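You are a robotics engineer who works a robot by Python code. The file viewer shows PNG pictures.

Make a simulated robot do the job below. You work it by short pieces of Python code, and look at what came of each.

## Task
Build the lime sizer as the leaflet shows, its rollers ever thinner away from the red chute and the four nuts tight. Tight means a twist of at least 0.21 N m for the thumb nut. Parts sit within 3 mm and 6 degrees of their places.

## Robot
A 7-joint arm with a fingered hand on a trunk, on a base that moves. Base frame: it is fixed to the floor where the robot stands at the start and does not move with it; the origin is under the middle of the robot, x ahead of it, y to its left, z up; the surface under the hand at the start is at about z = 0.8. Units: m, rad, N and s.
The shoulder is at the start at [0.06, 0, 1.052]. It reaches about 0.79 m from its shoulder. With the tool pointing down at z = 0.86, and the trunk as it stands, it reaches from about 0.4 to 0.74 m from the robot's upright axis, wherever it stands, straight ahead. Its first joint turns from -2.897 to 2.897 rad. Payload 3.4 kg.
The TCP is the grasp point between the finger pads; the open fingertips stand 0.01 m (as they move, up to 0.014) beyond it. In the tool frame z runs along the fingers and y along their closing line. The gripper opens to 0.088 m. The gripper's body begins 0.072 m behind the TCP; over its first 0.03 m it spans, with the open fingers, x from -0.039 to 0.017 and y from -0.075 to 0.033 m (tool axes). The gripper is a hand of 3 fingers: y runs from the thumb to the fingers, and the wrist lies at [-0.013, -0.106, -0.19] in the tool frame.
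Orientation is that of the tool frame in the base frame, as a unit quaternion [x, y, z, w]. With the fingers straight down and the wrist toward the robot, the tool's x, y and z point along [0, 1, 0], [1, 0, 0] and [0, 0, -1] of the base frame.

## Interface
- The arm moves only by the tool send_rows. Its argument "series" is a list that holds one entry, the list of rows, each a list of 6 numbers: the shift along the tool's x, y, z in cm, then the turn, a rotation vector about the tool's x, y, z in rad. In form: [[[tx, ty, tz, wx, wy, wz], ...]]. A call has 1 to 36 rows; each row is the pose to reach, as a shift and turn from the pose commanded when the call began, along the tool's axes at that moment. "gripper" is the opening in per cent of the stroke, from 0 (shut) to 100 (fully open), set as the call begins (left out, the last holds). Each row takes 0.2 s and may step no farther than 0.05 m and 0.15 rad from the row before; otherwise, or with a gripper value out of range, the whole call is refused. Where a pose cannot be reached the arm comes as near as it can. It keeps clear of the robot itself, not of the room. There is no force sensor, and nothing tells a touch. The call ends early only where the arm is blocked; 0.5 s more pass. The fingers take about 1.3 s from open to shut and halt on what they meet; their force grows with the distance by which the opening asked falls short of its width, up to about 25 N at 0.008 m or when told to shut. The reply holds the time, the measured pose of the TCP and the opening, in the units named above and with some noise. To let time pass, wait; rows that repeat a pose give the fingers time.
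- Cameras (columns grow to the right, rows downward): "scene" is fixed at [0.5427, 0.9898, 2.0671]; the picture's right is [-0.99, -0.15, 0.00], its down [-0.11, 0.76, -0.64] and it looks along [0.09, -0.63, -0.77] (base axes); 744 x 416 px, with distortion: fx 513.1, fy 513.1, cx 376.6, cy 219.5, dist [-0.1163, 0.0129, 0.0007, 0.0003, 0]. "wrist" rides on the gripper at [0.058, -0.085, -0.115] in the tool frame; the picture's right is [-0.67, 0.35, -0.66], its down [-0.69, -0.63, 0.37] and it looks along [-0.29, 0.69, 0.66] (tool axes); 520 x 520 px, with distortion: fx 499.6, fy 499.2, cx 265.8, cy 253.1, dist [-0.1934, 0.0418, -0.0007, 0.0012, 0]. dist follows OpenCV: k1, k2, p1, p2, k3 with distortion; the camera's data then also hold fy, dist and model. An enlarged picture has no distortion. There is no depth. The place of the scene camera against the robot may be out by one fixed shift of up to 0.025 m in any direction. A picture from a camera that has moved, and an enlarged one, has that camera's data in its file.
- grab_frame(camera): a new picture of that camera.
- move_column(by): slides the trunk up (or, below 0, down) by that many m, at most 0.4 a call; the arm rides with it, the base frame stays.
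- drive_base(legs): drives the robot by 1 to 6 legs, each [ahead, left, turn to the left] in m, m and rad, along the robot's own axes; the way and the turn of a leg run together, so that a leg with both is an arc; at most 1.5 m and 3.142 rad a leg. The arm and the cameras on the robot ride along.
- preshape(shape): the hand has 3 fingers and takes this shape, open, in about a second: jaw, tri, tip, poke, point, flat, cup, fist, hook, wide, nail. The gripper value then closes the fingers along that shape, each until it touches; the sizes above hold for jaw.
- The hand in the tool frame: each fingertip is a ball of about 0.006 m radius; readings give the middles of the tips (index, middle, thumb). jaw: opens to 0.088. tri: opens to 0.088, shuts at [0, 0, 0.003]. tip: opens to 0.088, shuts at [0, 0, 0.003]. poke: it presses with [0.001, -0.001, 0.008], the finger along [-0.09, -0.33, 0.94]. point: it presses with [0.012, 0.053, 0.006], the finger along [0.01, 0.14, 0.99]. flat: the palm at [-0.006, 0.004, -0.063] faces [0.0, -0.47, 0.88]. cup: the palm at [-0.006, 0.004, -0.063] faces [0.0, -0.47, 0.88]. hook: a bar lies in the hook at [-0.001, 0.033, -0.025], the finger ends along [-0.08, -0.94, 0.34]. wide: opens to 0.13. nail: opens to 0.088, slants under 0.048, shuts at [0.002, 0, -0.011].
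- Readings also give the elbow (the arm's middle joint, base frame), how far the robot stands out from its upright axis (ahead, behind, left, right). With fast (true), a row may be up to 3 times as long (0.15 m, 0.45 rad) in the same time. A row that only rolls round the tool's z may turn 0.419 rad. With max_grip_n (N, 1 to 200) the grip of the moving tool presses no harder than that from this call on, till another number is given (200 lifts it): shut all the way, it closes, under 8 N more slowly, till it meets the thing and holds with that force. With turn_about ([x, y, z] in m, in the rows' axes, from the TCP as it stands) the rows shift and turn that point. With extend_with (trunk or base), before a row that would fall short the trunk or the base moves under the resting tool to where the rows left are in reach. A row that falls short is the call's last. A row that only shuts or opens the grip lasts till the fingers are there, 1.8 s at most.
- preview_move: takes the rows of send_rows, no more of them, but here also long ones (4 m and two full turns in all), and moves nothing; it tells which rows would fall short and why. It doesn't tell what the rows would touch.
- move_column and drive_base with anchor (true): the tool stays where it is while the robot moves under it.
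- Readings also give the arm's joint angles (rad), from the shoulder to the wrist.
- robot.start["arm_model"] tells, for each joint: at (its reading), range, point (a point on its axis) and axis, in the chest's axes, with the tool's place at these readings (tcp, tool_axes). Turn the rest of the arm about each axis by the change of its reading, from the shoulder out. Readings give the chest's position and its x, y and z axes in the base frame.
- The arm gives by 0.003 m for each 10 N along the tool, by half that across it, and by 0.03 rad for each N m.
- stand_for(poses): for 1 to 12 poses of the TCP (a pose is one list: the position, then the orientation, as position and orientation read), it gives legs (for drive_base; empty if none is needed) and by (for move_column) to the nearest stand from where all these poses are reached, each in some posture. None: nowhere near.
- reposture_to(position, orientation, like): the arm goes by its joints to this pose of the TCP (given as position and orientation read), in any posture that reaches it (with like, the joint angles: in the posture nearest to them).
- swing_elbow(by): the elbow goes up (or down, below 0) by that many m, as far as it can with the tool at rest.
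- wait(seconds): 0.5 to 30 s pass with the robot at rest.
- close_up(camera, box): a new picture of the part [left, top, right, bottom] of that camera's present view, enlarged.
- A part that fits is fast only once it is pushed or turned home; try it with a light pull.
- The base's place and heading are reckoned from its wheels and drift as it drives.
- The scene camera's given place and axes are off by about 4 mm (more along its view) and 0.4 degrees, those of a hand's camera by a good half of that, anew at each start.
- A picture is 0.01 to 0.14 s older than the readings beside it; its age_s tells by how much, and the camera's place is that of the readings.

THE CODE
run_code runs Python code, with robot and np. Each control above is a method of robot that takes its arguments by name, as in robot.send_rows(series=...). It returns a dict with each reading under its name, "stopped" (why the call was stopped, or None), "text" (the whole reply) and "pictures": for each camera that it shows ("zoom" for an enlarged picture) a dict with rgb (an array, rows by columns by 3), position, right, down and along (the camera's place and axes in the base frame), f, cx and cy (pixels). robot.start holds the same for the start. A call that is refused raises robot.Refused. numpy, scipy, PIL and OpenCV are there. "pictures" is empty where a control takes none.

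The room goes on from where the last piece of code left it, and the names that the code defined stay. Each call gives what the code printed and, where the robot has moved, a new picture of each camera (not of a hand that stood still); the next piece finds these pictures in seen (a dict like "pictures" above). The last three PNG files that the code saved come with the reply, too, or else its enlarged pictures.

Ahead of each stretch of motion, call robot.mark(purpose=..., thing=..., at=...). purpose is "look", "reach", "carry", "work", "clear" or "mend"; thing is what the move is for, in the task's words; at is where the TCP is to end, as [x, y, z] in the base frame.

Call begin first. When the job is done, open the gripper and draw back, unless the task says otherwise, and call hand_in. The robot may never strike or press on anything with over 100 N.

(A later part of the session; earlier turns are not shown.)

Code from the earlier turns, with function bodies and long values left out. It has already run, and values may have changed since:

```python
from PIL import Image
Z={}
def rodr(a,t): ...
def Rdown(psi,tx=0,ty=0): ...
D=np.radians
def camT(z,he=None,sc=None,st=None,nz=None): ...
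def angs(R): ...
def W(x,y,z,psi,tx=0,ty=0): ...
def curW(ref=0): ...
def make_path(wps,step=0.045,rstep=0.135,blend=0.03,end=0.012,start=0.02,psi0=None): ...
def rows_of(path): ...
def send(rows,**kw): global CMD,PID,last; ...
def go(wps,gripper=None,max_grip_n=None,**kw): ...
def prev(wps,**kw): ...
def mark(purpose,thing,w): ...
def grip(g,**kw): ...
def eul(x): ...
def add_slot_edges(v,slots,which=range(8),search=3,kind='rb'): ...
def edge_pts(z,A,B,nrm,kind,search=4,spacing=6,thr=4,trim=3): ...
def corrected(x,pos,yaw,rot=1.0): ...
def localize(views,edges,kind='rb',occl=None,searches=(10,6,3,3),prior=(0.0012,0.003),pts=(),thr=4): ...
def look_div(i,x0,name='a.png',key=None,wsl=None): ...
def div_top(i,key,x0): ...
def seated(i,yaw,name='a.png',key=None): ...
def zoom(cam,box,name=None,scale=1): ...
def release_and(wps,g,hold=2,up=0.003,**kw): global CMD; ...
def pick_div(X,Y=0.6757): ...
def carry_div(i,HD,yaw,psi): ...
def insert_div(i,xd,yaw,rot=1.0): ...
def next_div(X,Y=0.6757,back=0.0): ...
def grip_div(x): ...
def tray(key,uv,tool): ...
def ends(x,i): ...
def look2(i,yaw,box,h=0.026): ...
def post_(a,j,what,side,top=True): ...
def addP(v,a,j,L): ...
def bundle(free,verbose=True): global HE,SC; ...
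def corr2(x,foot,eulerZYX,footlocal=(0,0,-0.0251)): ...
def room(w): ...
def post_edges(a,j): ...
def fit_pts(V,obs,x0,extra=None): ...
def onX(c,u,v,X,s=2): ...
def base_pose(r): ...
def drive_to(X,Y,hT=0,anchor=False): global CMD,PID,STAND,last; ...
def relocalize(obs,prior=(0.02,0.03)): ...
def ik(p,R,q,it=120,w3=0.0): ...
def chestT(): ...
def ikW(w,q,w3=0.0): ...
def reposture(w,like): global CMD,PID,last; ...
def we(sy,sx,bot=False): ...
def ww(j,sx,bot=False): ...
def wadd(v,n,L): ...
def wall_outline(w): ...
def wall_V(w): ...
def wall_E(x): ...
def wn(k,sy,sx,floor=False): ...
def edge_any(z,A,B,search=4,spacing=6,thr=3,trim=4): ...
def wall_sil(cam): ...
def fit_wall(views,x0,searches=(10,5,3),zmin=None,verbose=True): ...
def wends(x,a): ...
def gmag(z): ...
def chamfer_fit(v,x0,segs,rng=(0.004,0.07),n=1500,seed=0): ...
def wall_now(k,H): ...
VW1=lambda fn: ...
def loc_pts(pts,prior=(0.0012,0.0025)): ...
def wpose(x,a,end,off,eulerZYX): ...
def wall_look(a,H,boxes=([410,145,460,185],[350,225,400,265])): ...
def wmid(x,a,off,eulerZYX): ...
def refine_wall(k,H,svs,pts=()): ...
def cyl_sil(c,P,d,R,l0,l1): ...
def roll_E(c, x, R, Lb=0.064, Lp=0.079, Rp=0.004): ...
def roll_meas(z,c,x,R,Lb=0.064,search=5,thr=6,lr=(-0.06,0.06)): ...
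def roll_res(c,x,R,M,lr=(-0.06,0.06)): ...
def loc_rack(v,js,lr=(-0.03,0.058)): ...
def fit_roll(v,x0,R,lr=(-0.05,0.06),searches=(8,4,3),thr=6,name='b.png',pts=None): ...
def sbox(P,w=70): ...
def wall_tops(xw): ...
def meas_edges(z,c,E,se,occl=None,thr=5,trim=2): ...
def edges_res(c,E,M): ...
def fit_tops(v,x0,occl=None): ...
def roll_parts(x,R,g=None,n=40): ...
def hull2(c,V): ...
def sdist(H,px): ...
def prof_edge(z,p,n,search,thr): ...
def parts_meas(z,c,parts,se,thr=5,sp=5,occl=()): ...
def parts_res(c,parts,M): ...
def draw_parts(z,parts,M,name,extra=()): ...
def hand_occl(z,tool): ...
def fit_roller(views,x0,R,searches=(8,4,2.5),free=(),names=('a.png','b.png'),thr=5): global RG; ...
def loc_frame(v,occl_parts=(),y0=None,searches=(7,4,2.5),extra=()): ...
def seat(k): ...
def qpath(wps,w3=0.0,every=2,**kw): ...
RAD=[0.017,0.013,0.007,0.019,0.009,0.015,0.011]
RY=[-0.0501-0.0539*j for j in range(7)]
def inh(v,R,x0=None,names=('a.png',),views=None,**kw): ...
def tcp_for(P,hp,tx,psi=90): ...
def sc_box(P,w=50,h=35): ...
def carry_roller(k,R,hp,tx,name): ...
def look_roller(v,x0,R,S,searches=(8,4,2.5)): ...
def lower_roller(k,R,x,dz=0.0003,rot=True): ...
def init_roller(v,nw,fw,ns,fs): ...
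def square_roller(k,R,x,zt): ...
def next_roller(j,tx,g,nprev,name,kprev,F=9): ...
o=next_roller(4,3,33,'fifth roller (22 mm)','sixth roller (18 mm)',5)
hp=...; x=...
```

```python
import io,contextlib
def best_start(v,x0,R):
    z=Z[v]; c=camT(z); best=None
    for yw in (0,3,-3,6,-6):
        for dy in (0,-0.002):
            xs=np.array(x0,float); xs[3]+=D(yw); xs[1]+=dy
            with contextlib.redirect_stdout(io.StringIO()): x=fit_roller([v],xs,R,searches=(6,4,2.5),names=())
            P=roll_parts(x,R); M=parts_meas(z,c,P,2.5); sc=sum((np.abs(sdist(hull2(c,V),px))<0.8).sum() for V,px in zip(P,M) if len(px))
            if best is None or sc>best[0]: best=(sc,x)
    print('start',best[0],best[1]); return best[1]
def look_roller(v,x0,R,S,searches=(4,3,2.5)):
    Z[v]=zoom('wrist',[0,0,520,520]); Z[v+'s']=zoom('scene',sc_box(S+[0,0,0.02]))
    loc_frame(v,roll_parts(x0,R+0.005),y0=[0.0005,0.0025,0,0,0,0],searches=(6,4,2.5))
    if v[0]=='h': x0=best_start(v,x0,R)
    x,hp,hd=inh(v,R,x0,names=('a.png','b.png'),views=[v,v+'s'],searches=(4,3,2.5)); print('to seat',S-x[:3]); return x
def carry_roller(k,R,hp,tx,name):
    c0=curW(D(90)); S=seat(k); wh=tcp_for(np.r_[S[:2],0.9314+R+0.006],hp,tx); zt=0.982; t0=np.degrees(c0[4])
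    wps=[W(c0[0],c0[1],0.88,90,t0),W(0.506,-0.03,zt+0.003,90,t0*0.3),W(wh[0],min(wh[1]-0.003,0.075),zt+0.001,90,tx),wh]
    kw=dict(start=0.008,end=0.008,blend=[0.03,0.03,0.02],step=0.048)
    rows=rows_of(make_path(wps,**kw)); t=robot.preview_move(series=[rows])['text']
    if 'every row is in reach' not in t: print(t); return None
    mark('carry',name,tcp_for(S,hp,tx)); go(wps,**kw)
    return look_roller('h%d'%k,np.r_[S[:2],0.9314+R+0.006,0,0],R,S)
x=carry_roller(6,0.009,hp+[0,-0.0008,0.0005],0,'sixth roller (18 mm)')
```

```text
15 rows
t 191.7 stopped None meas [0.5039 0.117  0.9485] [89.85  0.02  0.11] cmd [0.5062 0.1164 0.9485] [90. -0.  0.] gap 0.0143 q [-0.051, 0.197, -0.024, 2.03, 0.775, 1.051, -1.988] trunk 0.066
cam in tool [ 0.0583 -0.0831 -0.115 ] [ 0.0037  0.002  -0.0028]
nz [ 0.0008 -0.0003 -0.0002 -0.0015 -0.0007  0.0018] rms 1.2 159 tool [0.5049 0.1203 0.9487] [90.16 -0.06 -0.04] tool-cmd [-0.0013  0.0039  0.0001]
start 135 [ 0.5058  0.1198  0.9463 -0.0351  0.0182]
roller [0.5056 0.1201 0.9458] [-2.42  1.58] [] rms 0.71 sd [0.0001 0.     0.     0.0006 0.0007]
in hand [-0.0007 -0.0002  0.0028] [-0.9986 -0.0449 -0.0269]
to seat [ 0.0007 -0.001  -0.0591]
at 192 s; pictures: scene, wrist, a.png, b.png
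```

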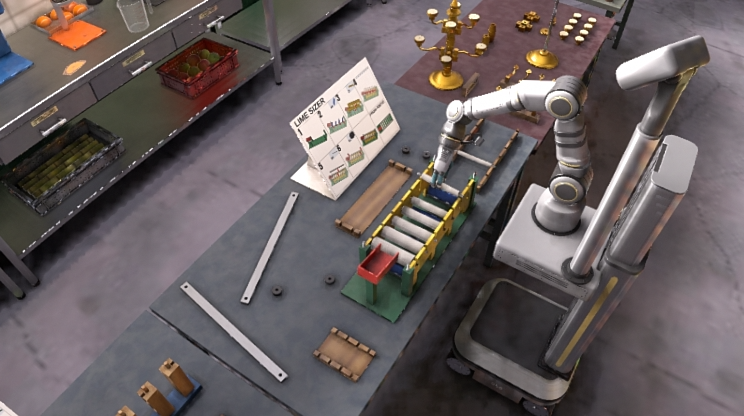

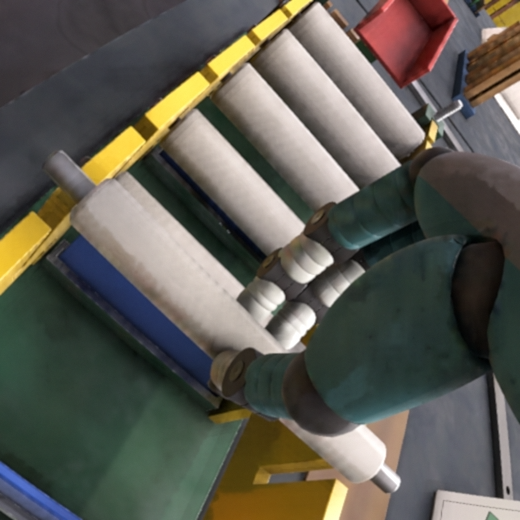

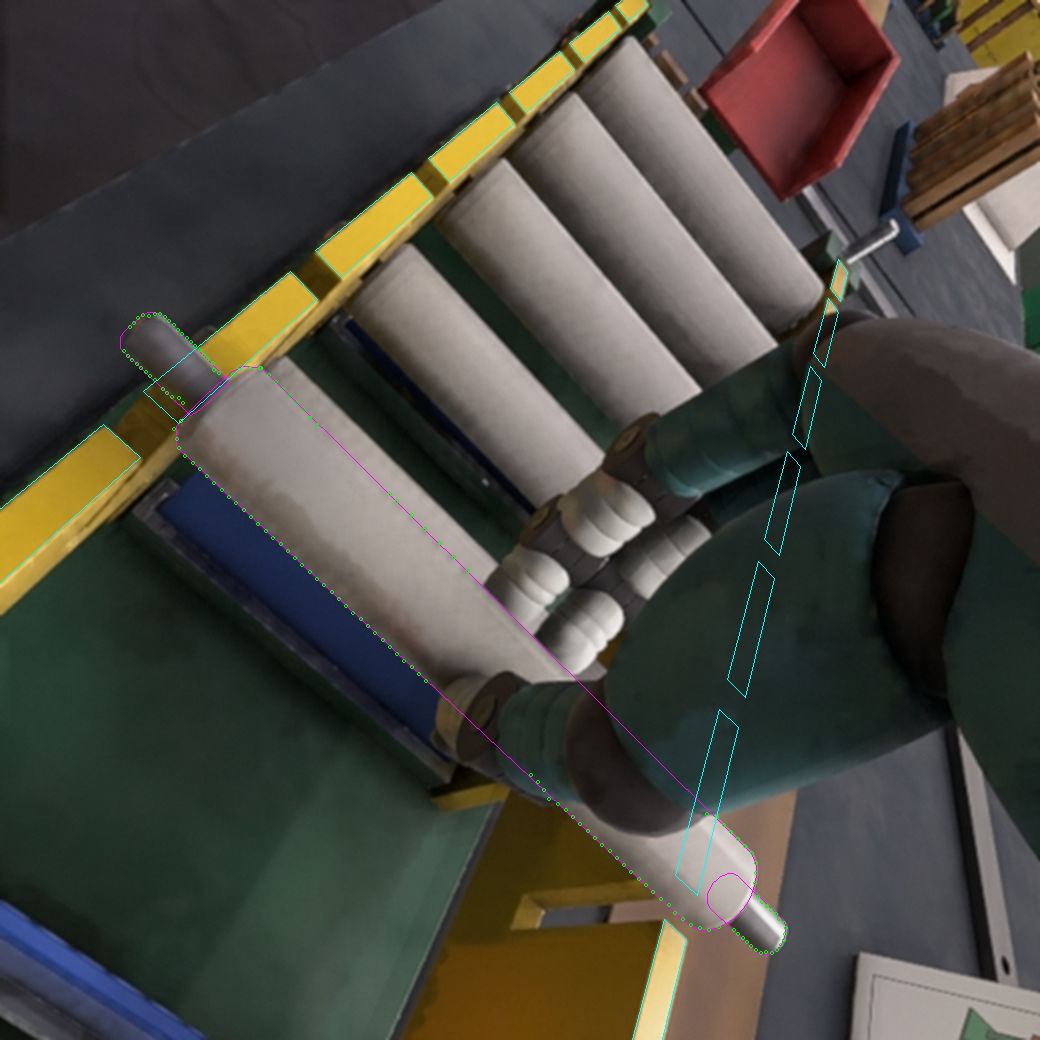

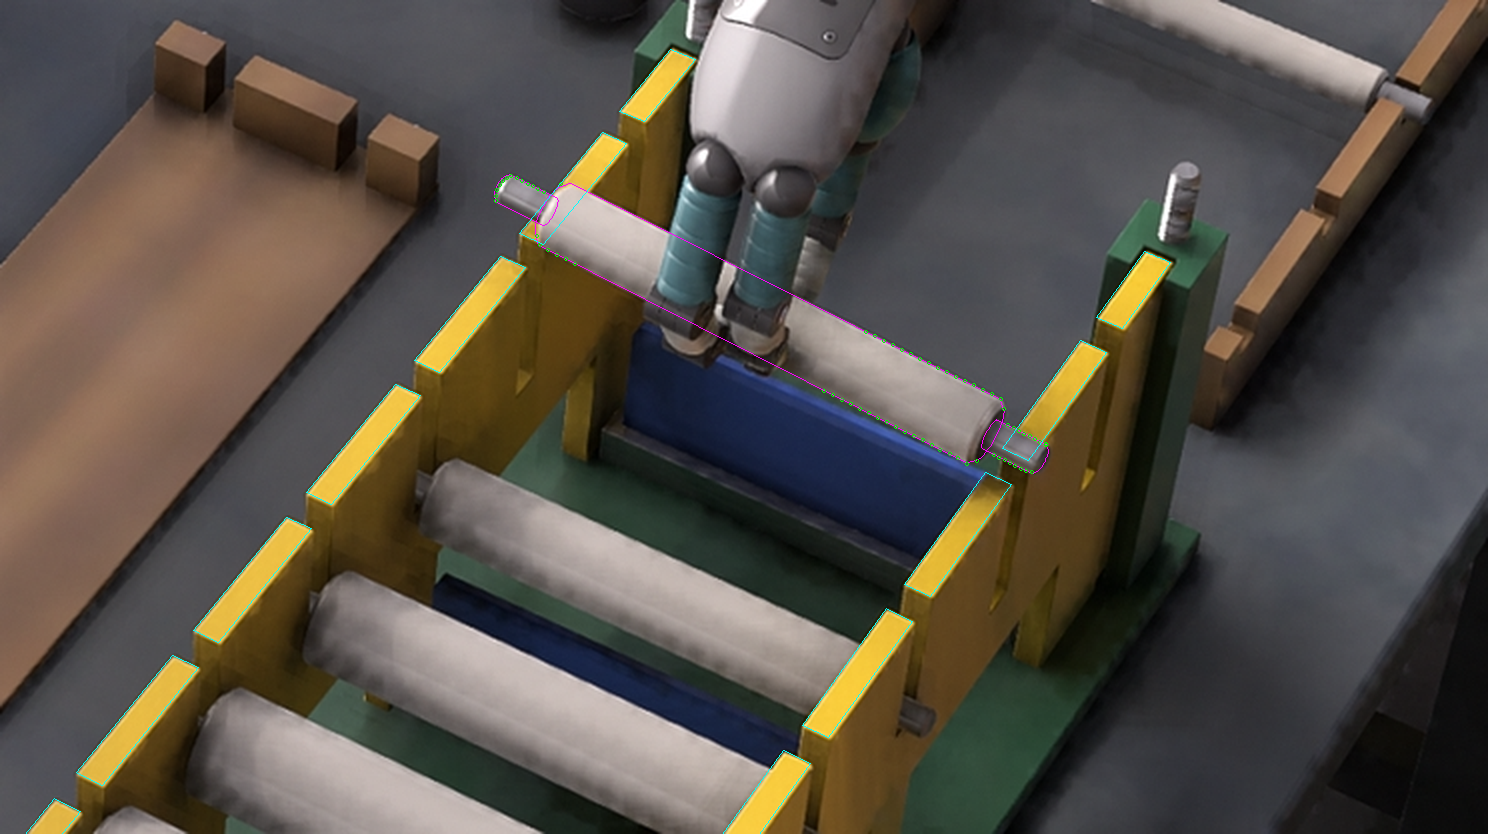

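```python
x[0]+=0.0003
x=lower_roller(6,0.009,x,dz=0.0003)
```

```text
turn [ 2.4188 -0.      1.5779]
8 rows
t 193.9 stopped None meas [0.5065 0.1169 0.8951] [92.43  0.18  1.48] cmd [0.5066 0.1154 0.8898] [92.42 -0.    1.58] gap 0.0056 q [-0.031, 0.361, -0.005, 2.007, 0.803, 0.988, -2.108] trunk 0.066
cam in tool [ 0.0577 -0.086  -0.1148] [ 0.0021 -0.0009 -0.0026]
nz [ 0.001   0.0014  0.0005 -0.     -0.0012 -0.0003] rms 0.91 209 tool [0.508  0.1188 0.8954] [92.62  0.17  1.39] tool-cmd [0.0014 0.0034 0.0056]
roller [0.5074 0.1185 0.886 ] [-0.09 -0.03] [] rms 0.68 sd [0.0001 0.0001 0.0001 0.0011 0.0015]
in hand [ 0.0004 -0.0002  0.0094] [-0.9986 -0.0473 -0.0235]
to seat [-0.0011  0.0006  0.0008]
at 194 s; pictures: scene, wrist, a.png, b.png
```

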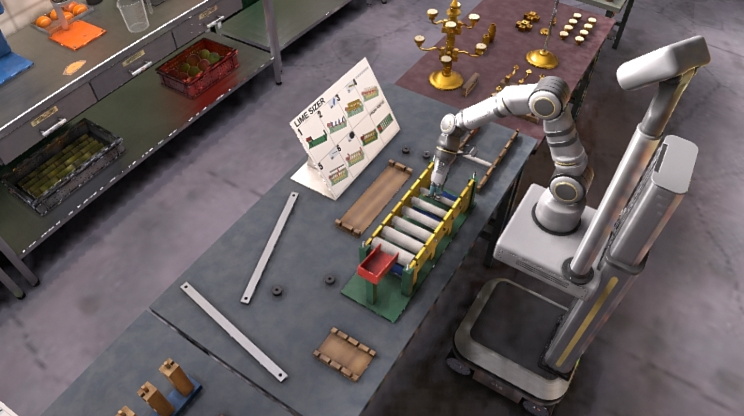

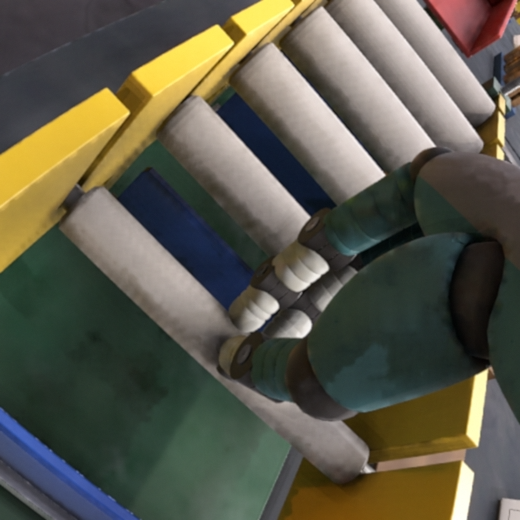

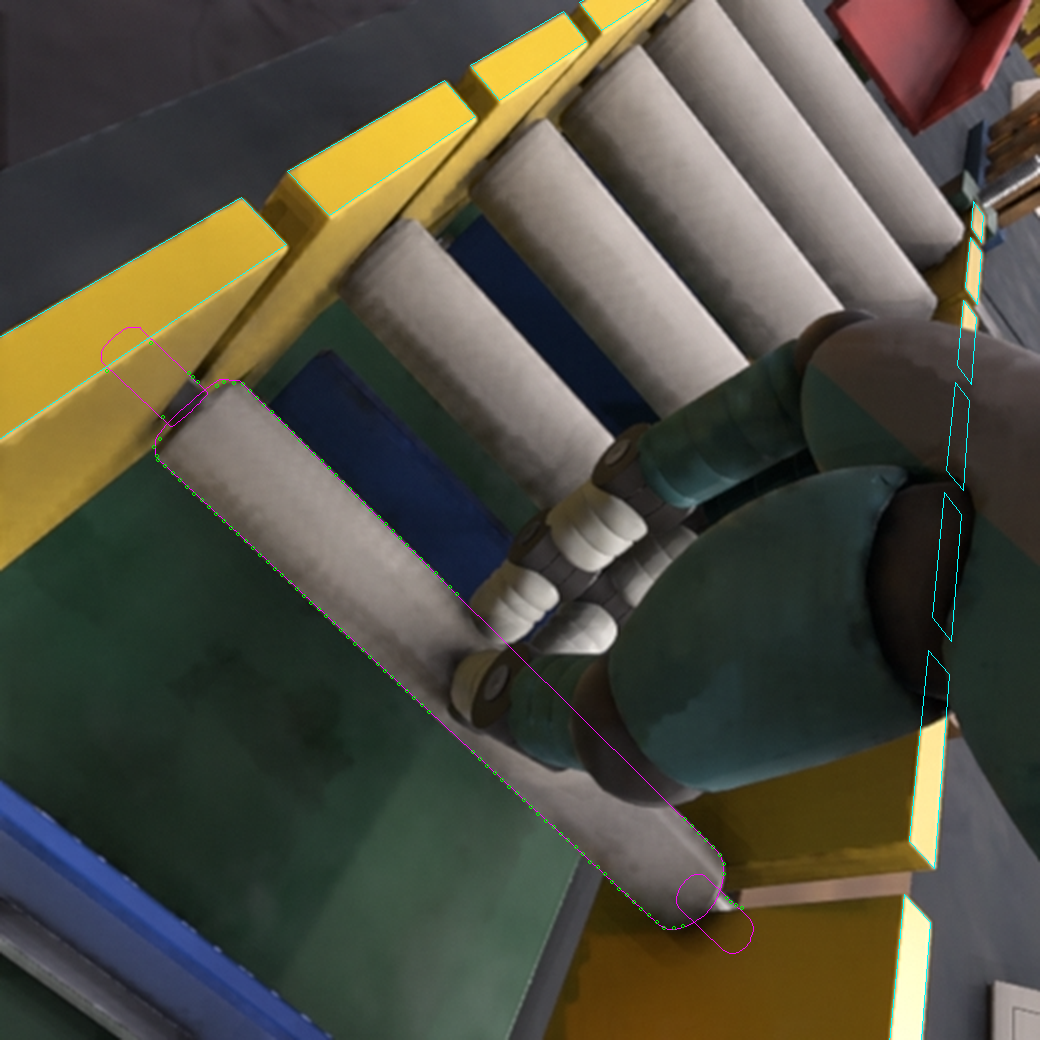

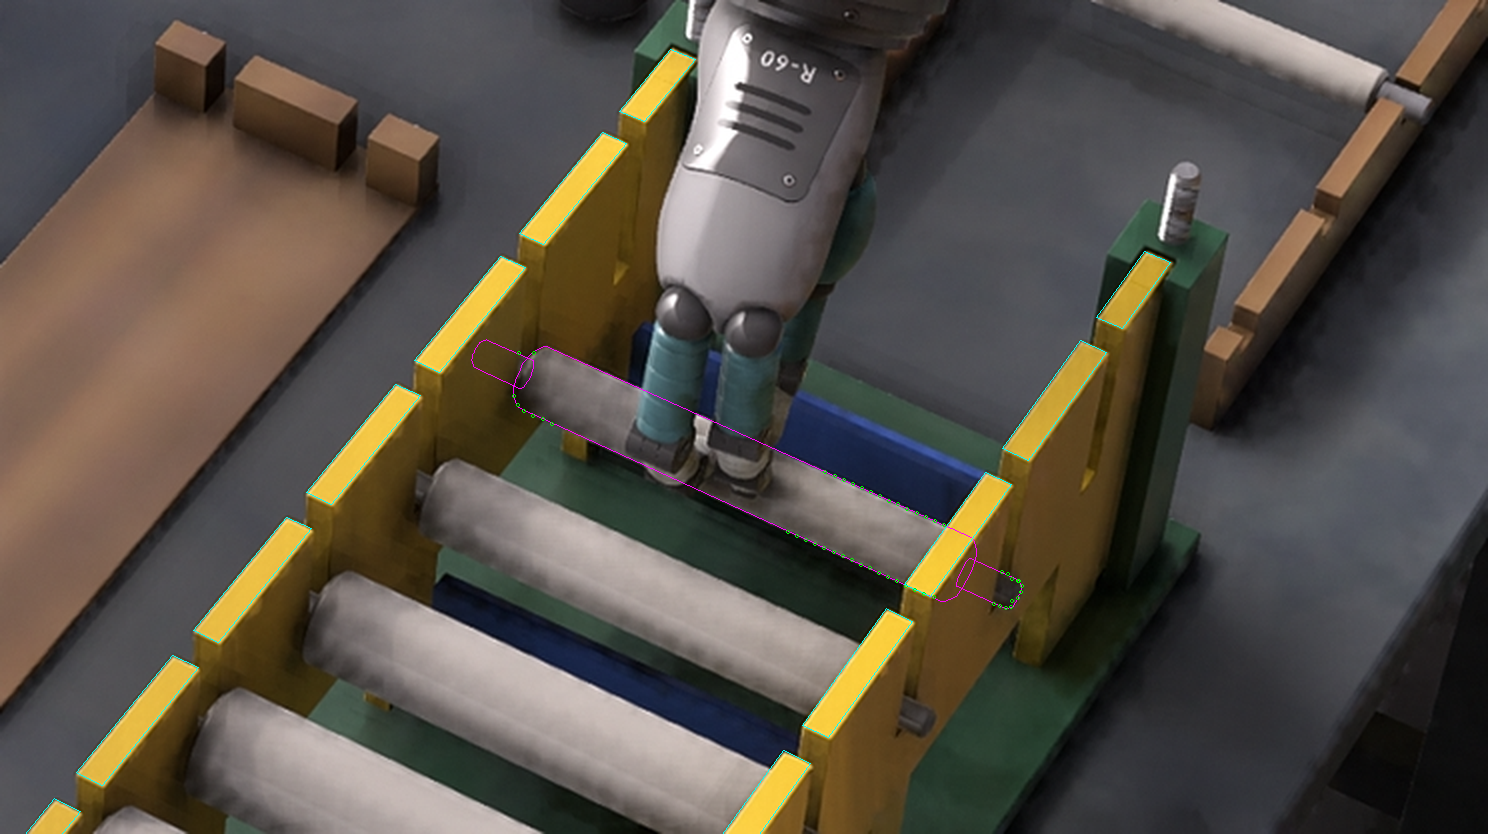

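```python
c0=curW(D(90))
wg=tcp_for(np.array([0.5055,RY[2]-0.0002,0.8305]),np.array([-0.0012,0,-0.0008]),0)
wps=[c0+[0,0,0.035,0,0,0],W(0.506,0.07,0.95,90,0),W(0.506,-0.03,0.945,90,0),wg+[0,0,0.06,0,0,0],wg]
kw=dict(start=0.01,end=0.007,blend=[0.015,0.03,0.03,0.035],step=0.048)
prev(wps,**kw)
mark('clear','sixth roller (18 mm)',wps[0])
send(rows_of([c0+[0,0,0.006,0,0,0],c0+[0,0,0.010,0,0,0]]),gripper=28)
mark('reach','thinnest roller (14 mm)',wg); go(wps,**kw); grip(0,max_grip_n=9)
Z['g7']=zoom('wrist',[0,0,520,520]); x,hp,hd=inh('g7',0.007)
```

```text
13 rows: every row is in reach
fingertips at the last pose, as now bent (base frame): [[0.386, -0.353, 0.827], [0.4, -0.357, 0.827], [0.385, -0.368, 0.828]]
t 194.8 stopped None meas [0.5077 0.1164 0.8994] [92.55  0.22  1.71] cmd [0.5066 0.1154 0.8998] [92.42 -0.    1.58] gap 0.0224 q [-0.035, 0.346, -0.005, 2.009, 0.794, 0.998, -2.093] trunk 0.066
13 rows
t 198.1 stopped None meas [ 0.5057 -0.1626  0.8295] [90.07  0.22 -0.05] cmd [ 0.5048 -0.1621  0.8297] [90. -0.  0.] gap 0.0226 q [0.456, 0.761, -0.253, 1.63, 0.686, 1.307, -2.618] trunk 0.066
t 199.4 stopped None meas [ 0.5056 -0.1626  0.8295] [90.07  0.22 -0.05] cmd [ 0.5048 -0.1621  0.8297] [90. -0.  0.] gap 0.0114 q [0.456, 0.761, -0.253, 1.63, 0.686, 1.307, -2.618] trunk 0.066
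cam in tool [ 0.0612 -0.0837 -0.1152] [0.0018 0.0008 0.0013]
roller [ 0.504  -0.1614  0.8303] [ 0.39 -0.78] [] rms 0.53 sd [0.0001 0.0002 0.0003 0.0039 0.0051]
in hand [-0.0013 -0.0016 -0.0005] [-0.9999  0.0055  0.0134]
at 199 s; pictures: scene, wrist, a.png
```

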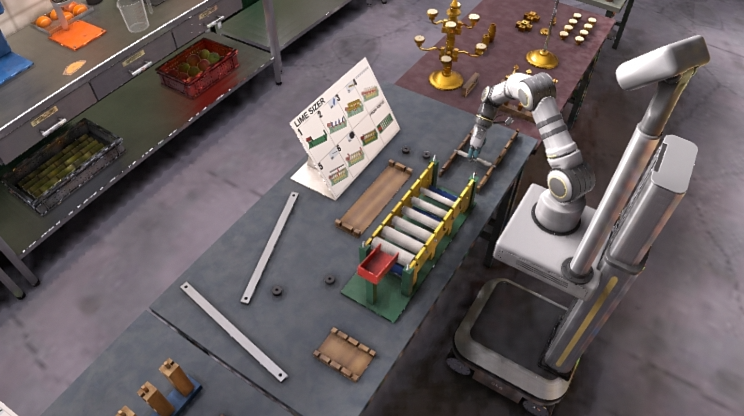

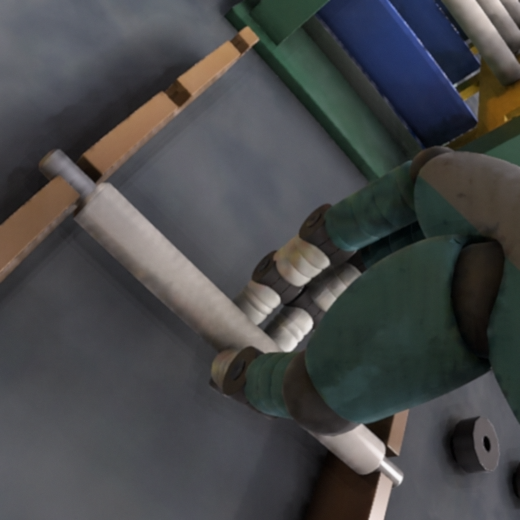

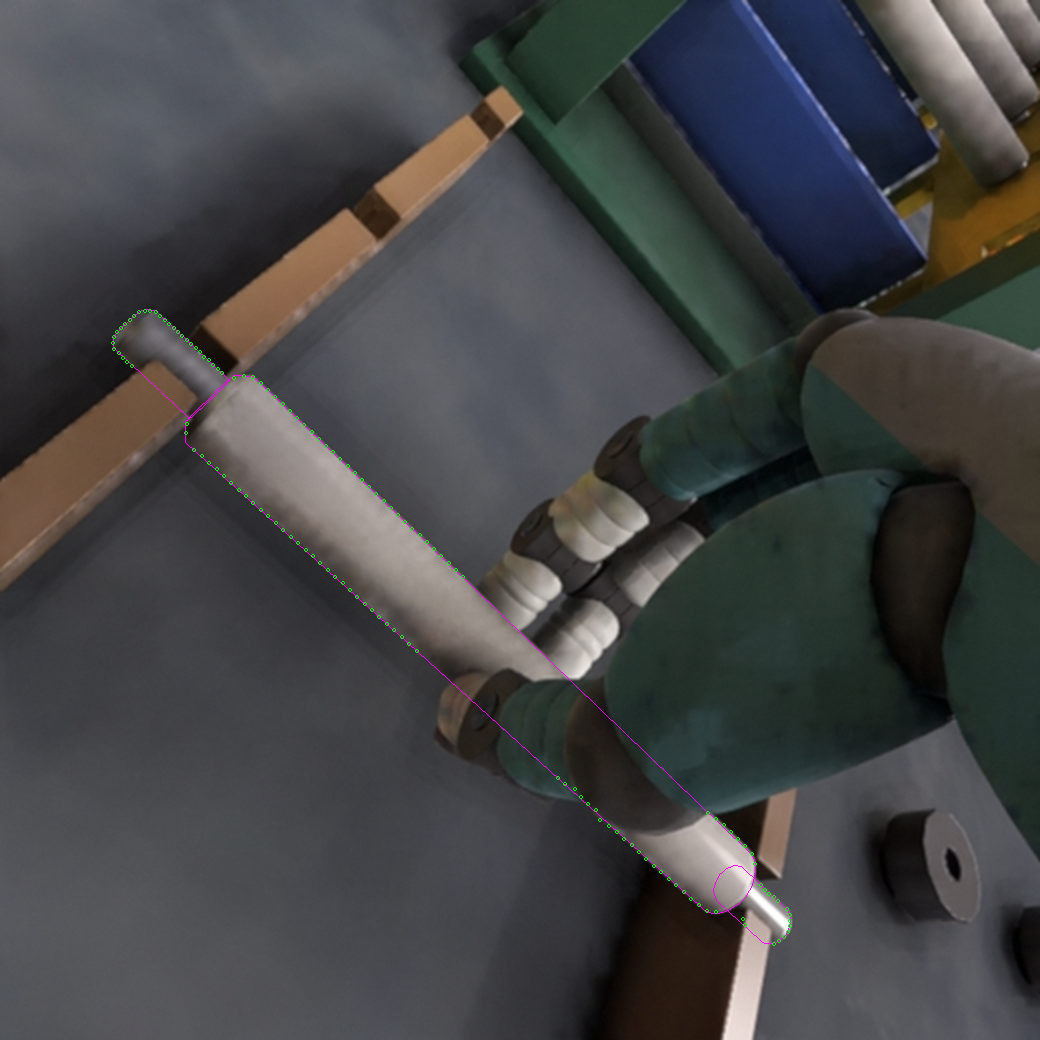

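```python
Z['nutA']=zoom('wrist',[420,390,520,490],'c.png',2)
x=carry_roller(7,0.007,hp+[0,0,0.0003],0,'thinnest roller (14 mm)')
```

```text
12 rows
t 202.2 stopped None meas [0.5071 0.0632 0.9447] [89.96  0.25  0.06] cmd [0.5055 0.0627 0.9442] [90.  0. -0.] gap 0.0103 q [0.037, 0.22, -0.094, 2.012, 0.74, 1.134, -2.098] trunk 0.066
cam in tool [ 0.0609 -0.0844 -0.1143] [ 0.0022  0.0025 -0.0009]
nz [ 0.0024  0.0003  0.0003 -0.0011  0.0013  0.0018] rms 1.17 170 tool [0.5071 0.0657 0.9446] [90.13  0.15  0.05] tool-cmd [0.0017 0.003  0.0003]
start 134 [ 0.5082  0.064   0.9444 -0.0214  0.0071]
roller [0.5083 0.0638 0.9447] [-0.99  0.1 ] [] rms 0.59 sd [0.0001 0.     0.     0.0006 0.0007]
in hand [-0.0011 -0.0019 -0.0001] [-0.9998 -0.0196 -0.0026]
to seat [-0.002   0.0014 -0.0627]
at 202 s; pictures: scene, wrist, c.png, a.png, b.png
```

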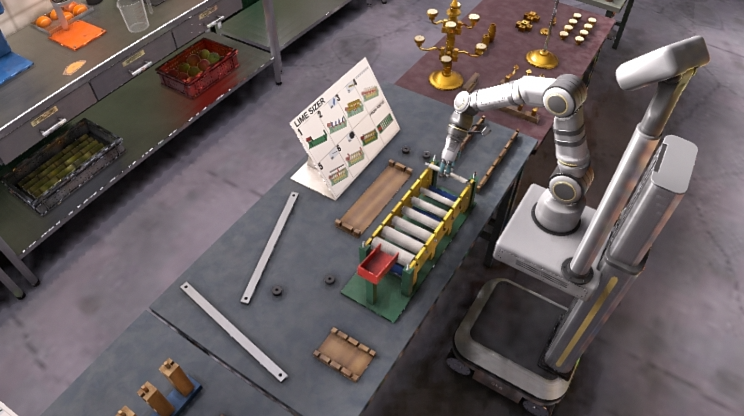

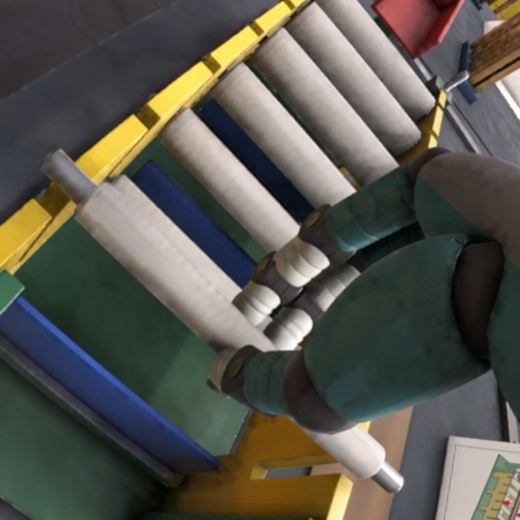

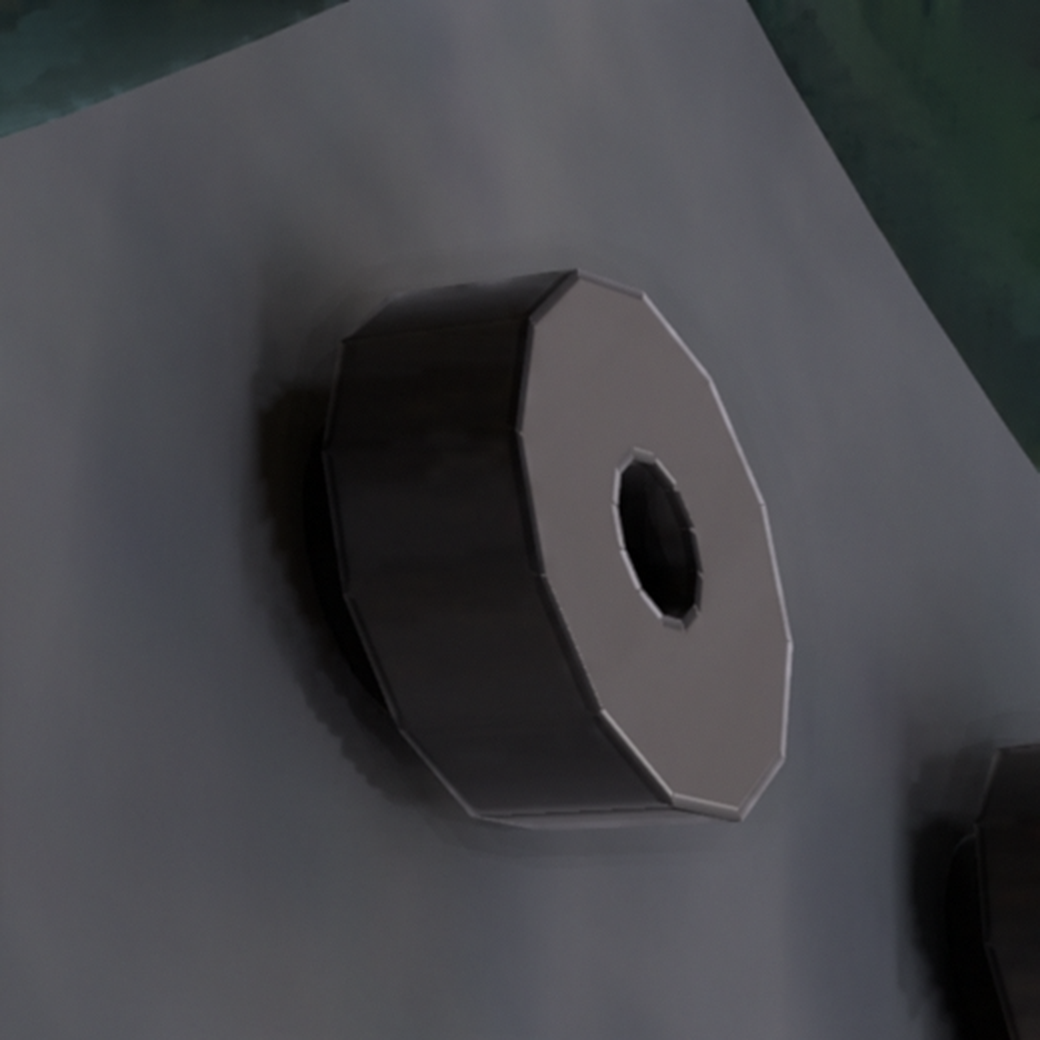

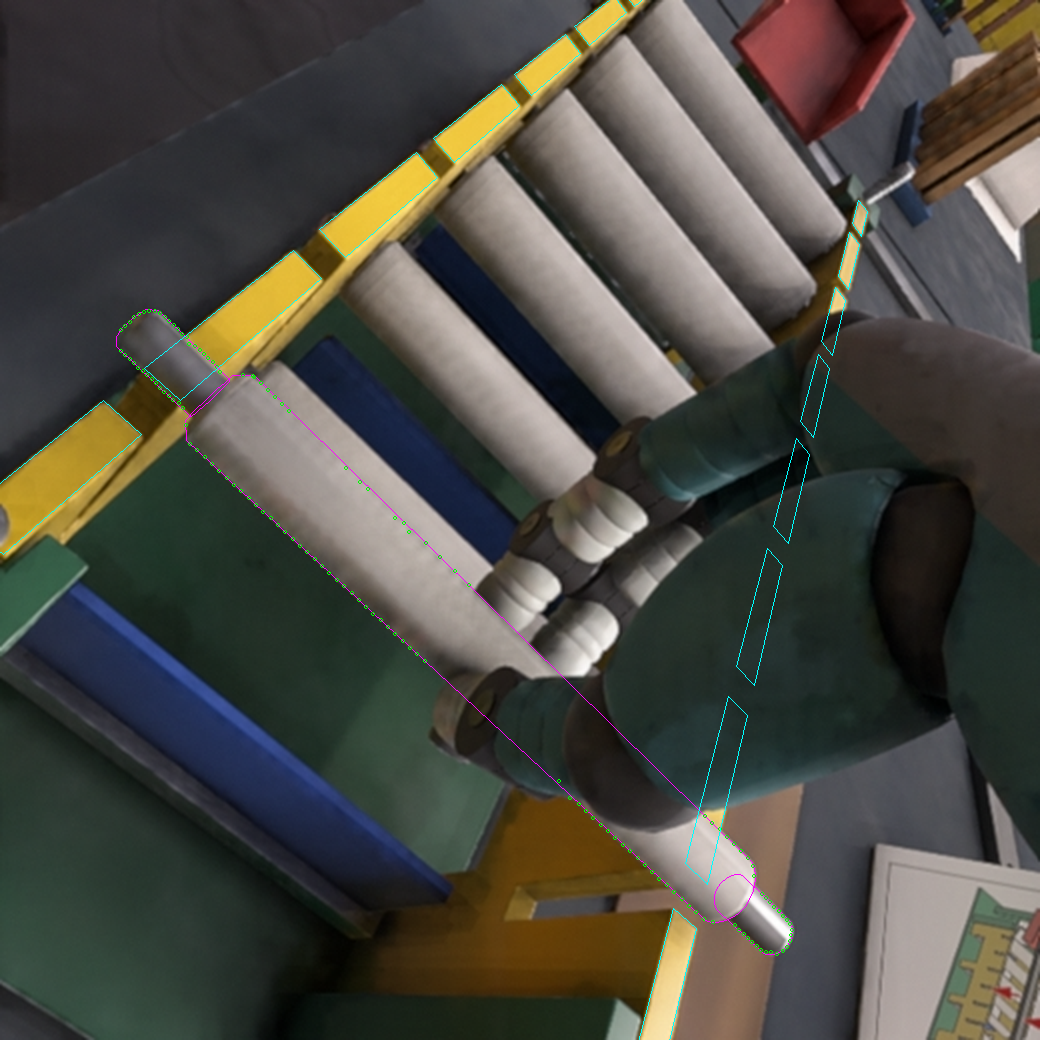

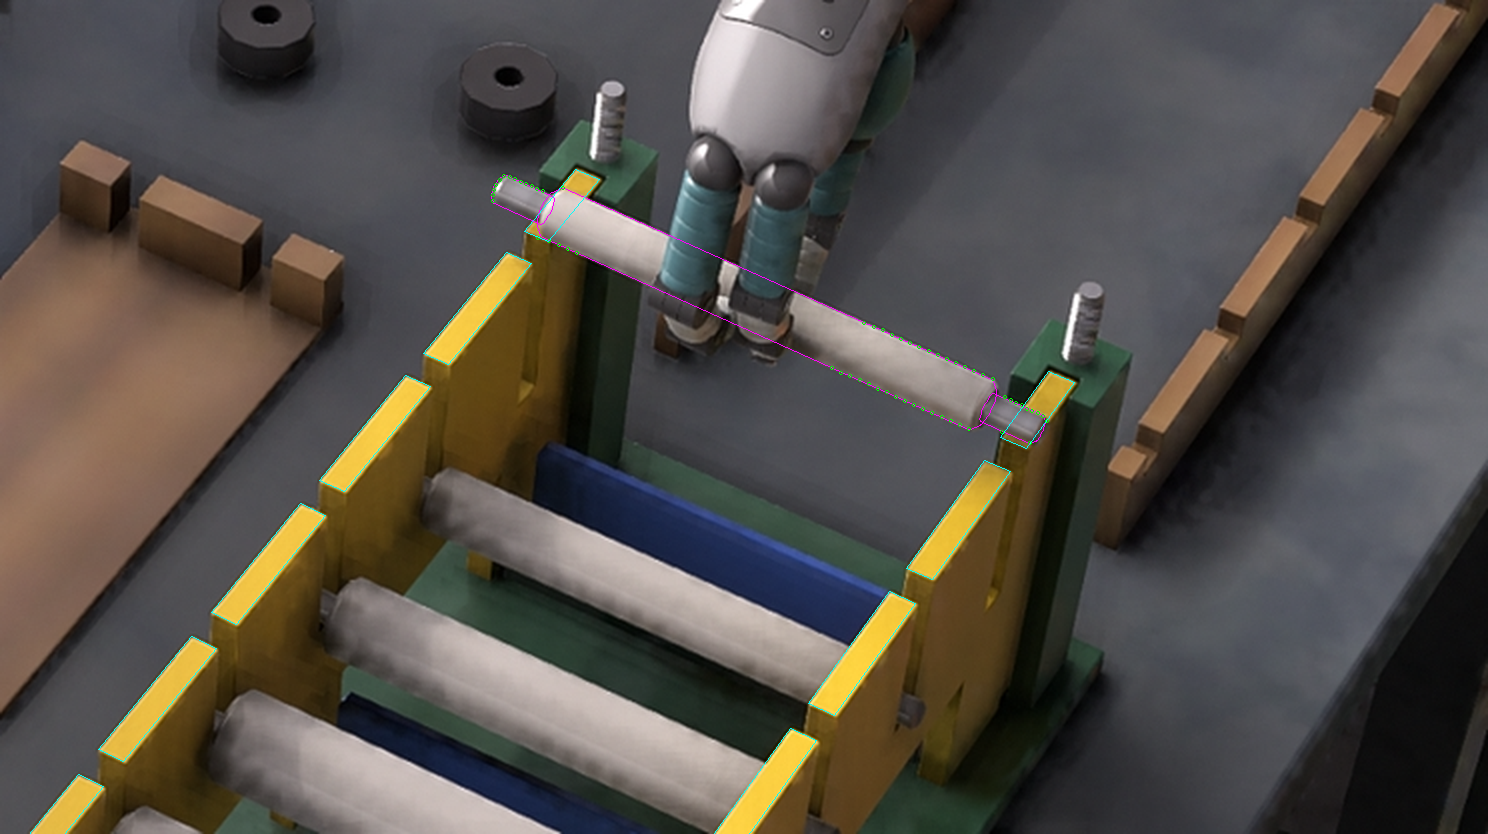

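```python
x[0]-=0.0005; x[1]+=0.0003
x=lower_roller(7,0.007,x,dz=0.0)
```

```text
turn [0.9942 0.     0.    ]
8 rows
t 204.3 stopped None meas [0.5044 0.064  0.8817] [91.02  0.22 -0.05] cmd [0.5039 0.0638 0.8815] [90.99  0.   -0.  ] gap 0.0098 q [0.058, 0.365, -0.068, 2.054, 0.812, 1.007, -2.258] trunk 0.066
cam in tool [ 0.0592 -0.0847 -0.1148] [ 0.0016  0.     -0.0004]
nz [ 0.0014  0.0007  0.0003 -0.0013 -0.0013 -0.0017] rms 1.14 175 tool [0.5049 0.0664 0.8819] [91.    0.24 -0.11] tool-cmd [0.001  0.0026 0.0004]
roller [0.5054 0.0648 0.8814] [-0.39  0.09] [] rms 0.93 sd [0.0001 0.     0.0001 0.0009 0.0012]
in hand [-0.0004 -0.0016  0.0005] [-0.9997 -0.0243  0.0004]
to seat [0.0008 0.0004 0.0006]
at 204 s; pictures: scene, wrist, a.png, b.png
```

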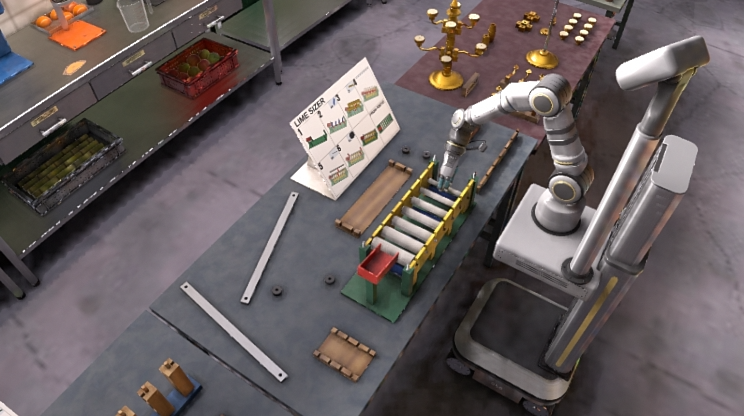

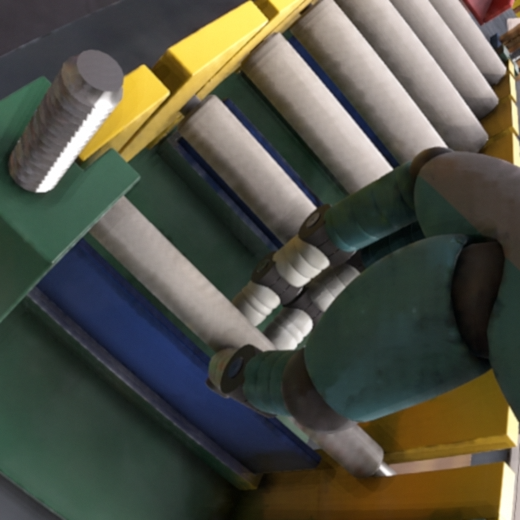

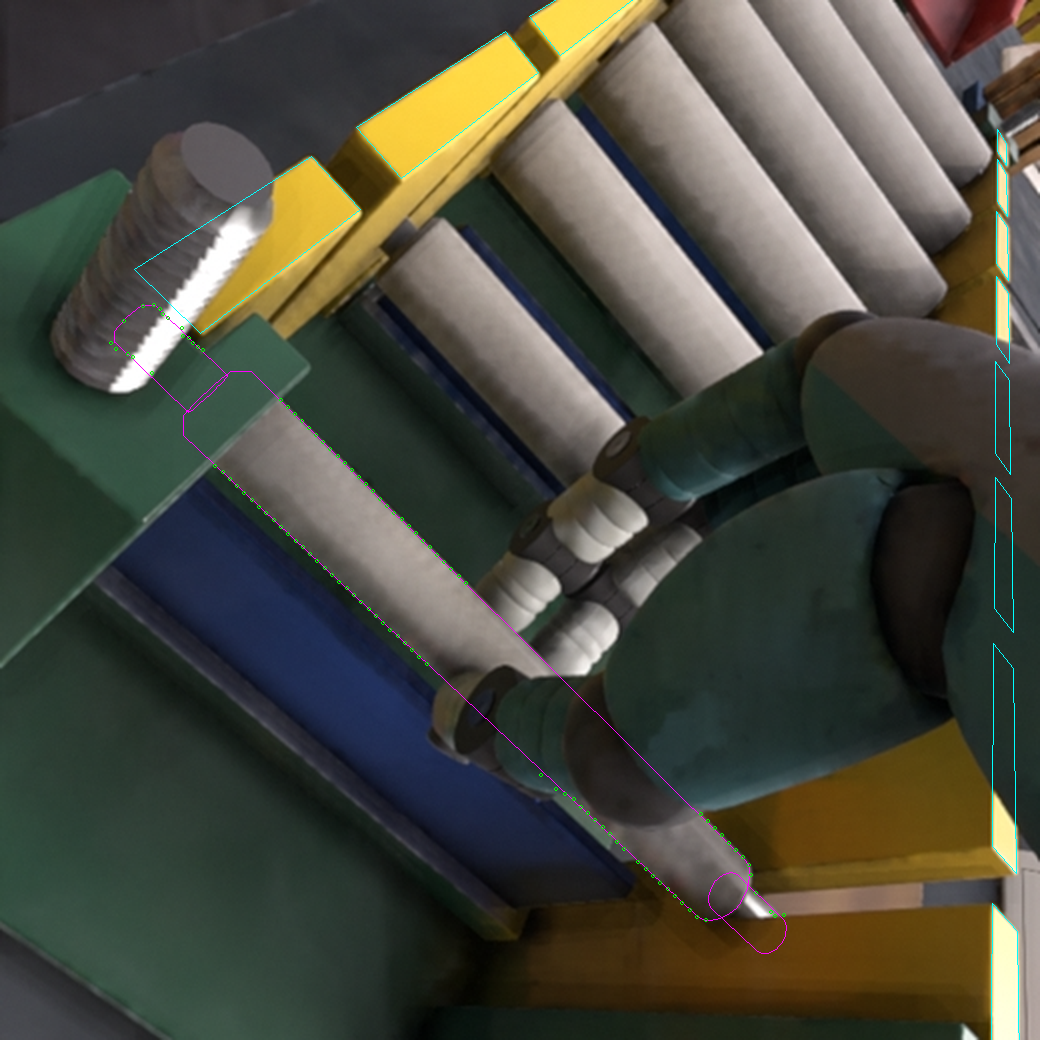

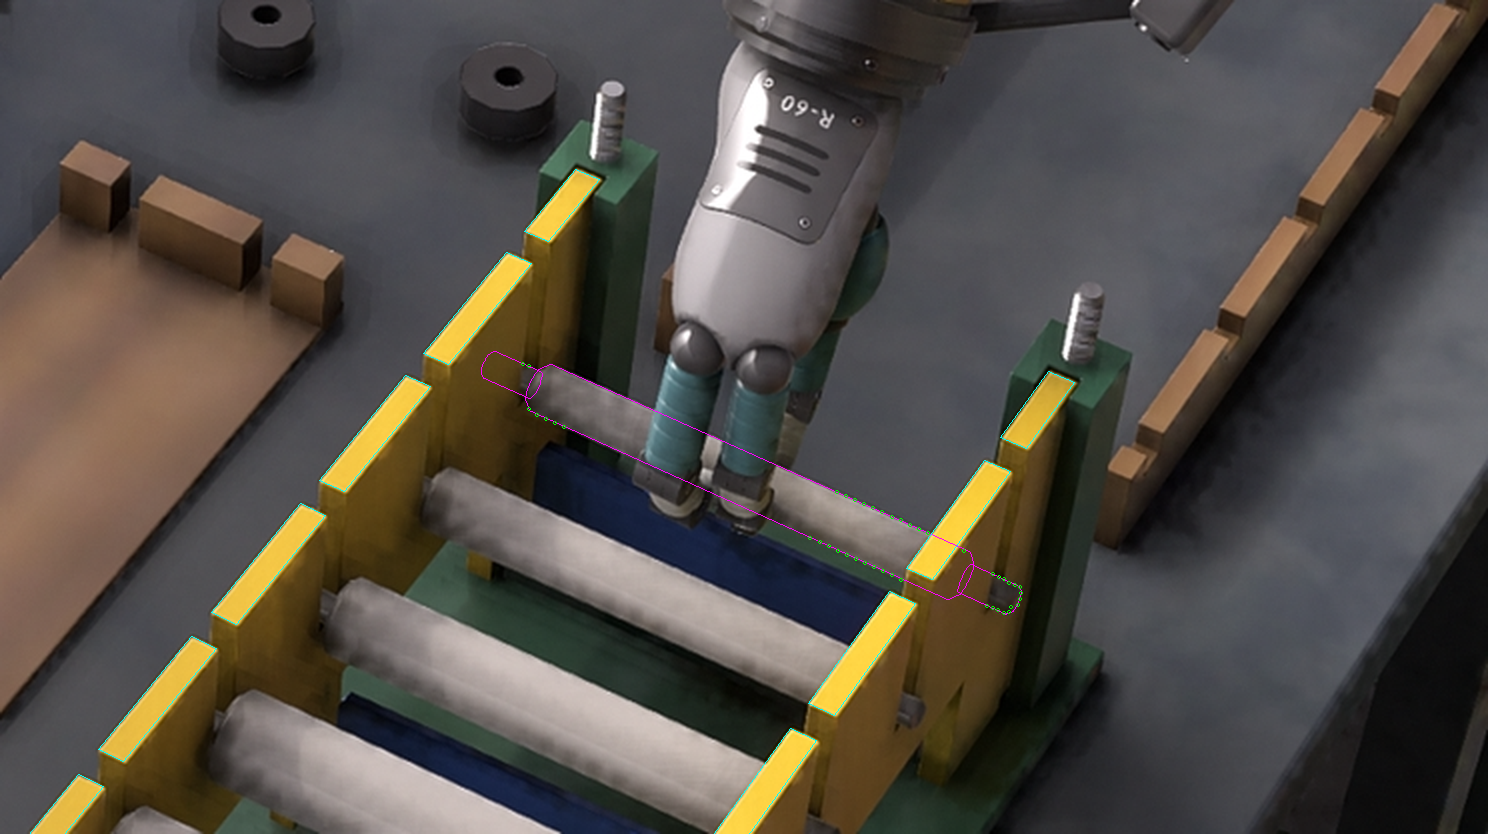

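```python
Z['stud']=zoom('wrist',[0,40,170,210])
Z['bA']=zoom('scene',[180,270,310,380],'a.png',2)
Z['bB']=zoom('scene',[230,185,370,305],'b.png',2)
Image.fromarray(Z['stud']['rgb']).resize((1040,1040),Image.LANCZOS).save('c.png')
```

```text
at 204 s; pictures: a.png, b.png, c.png
```

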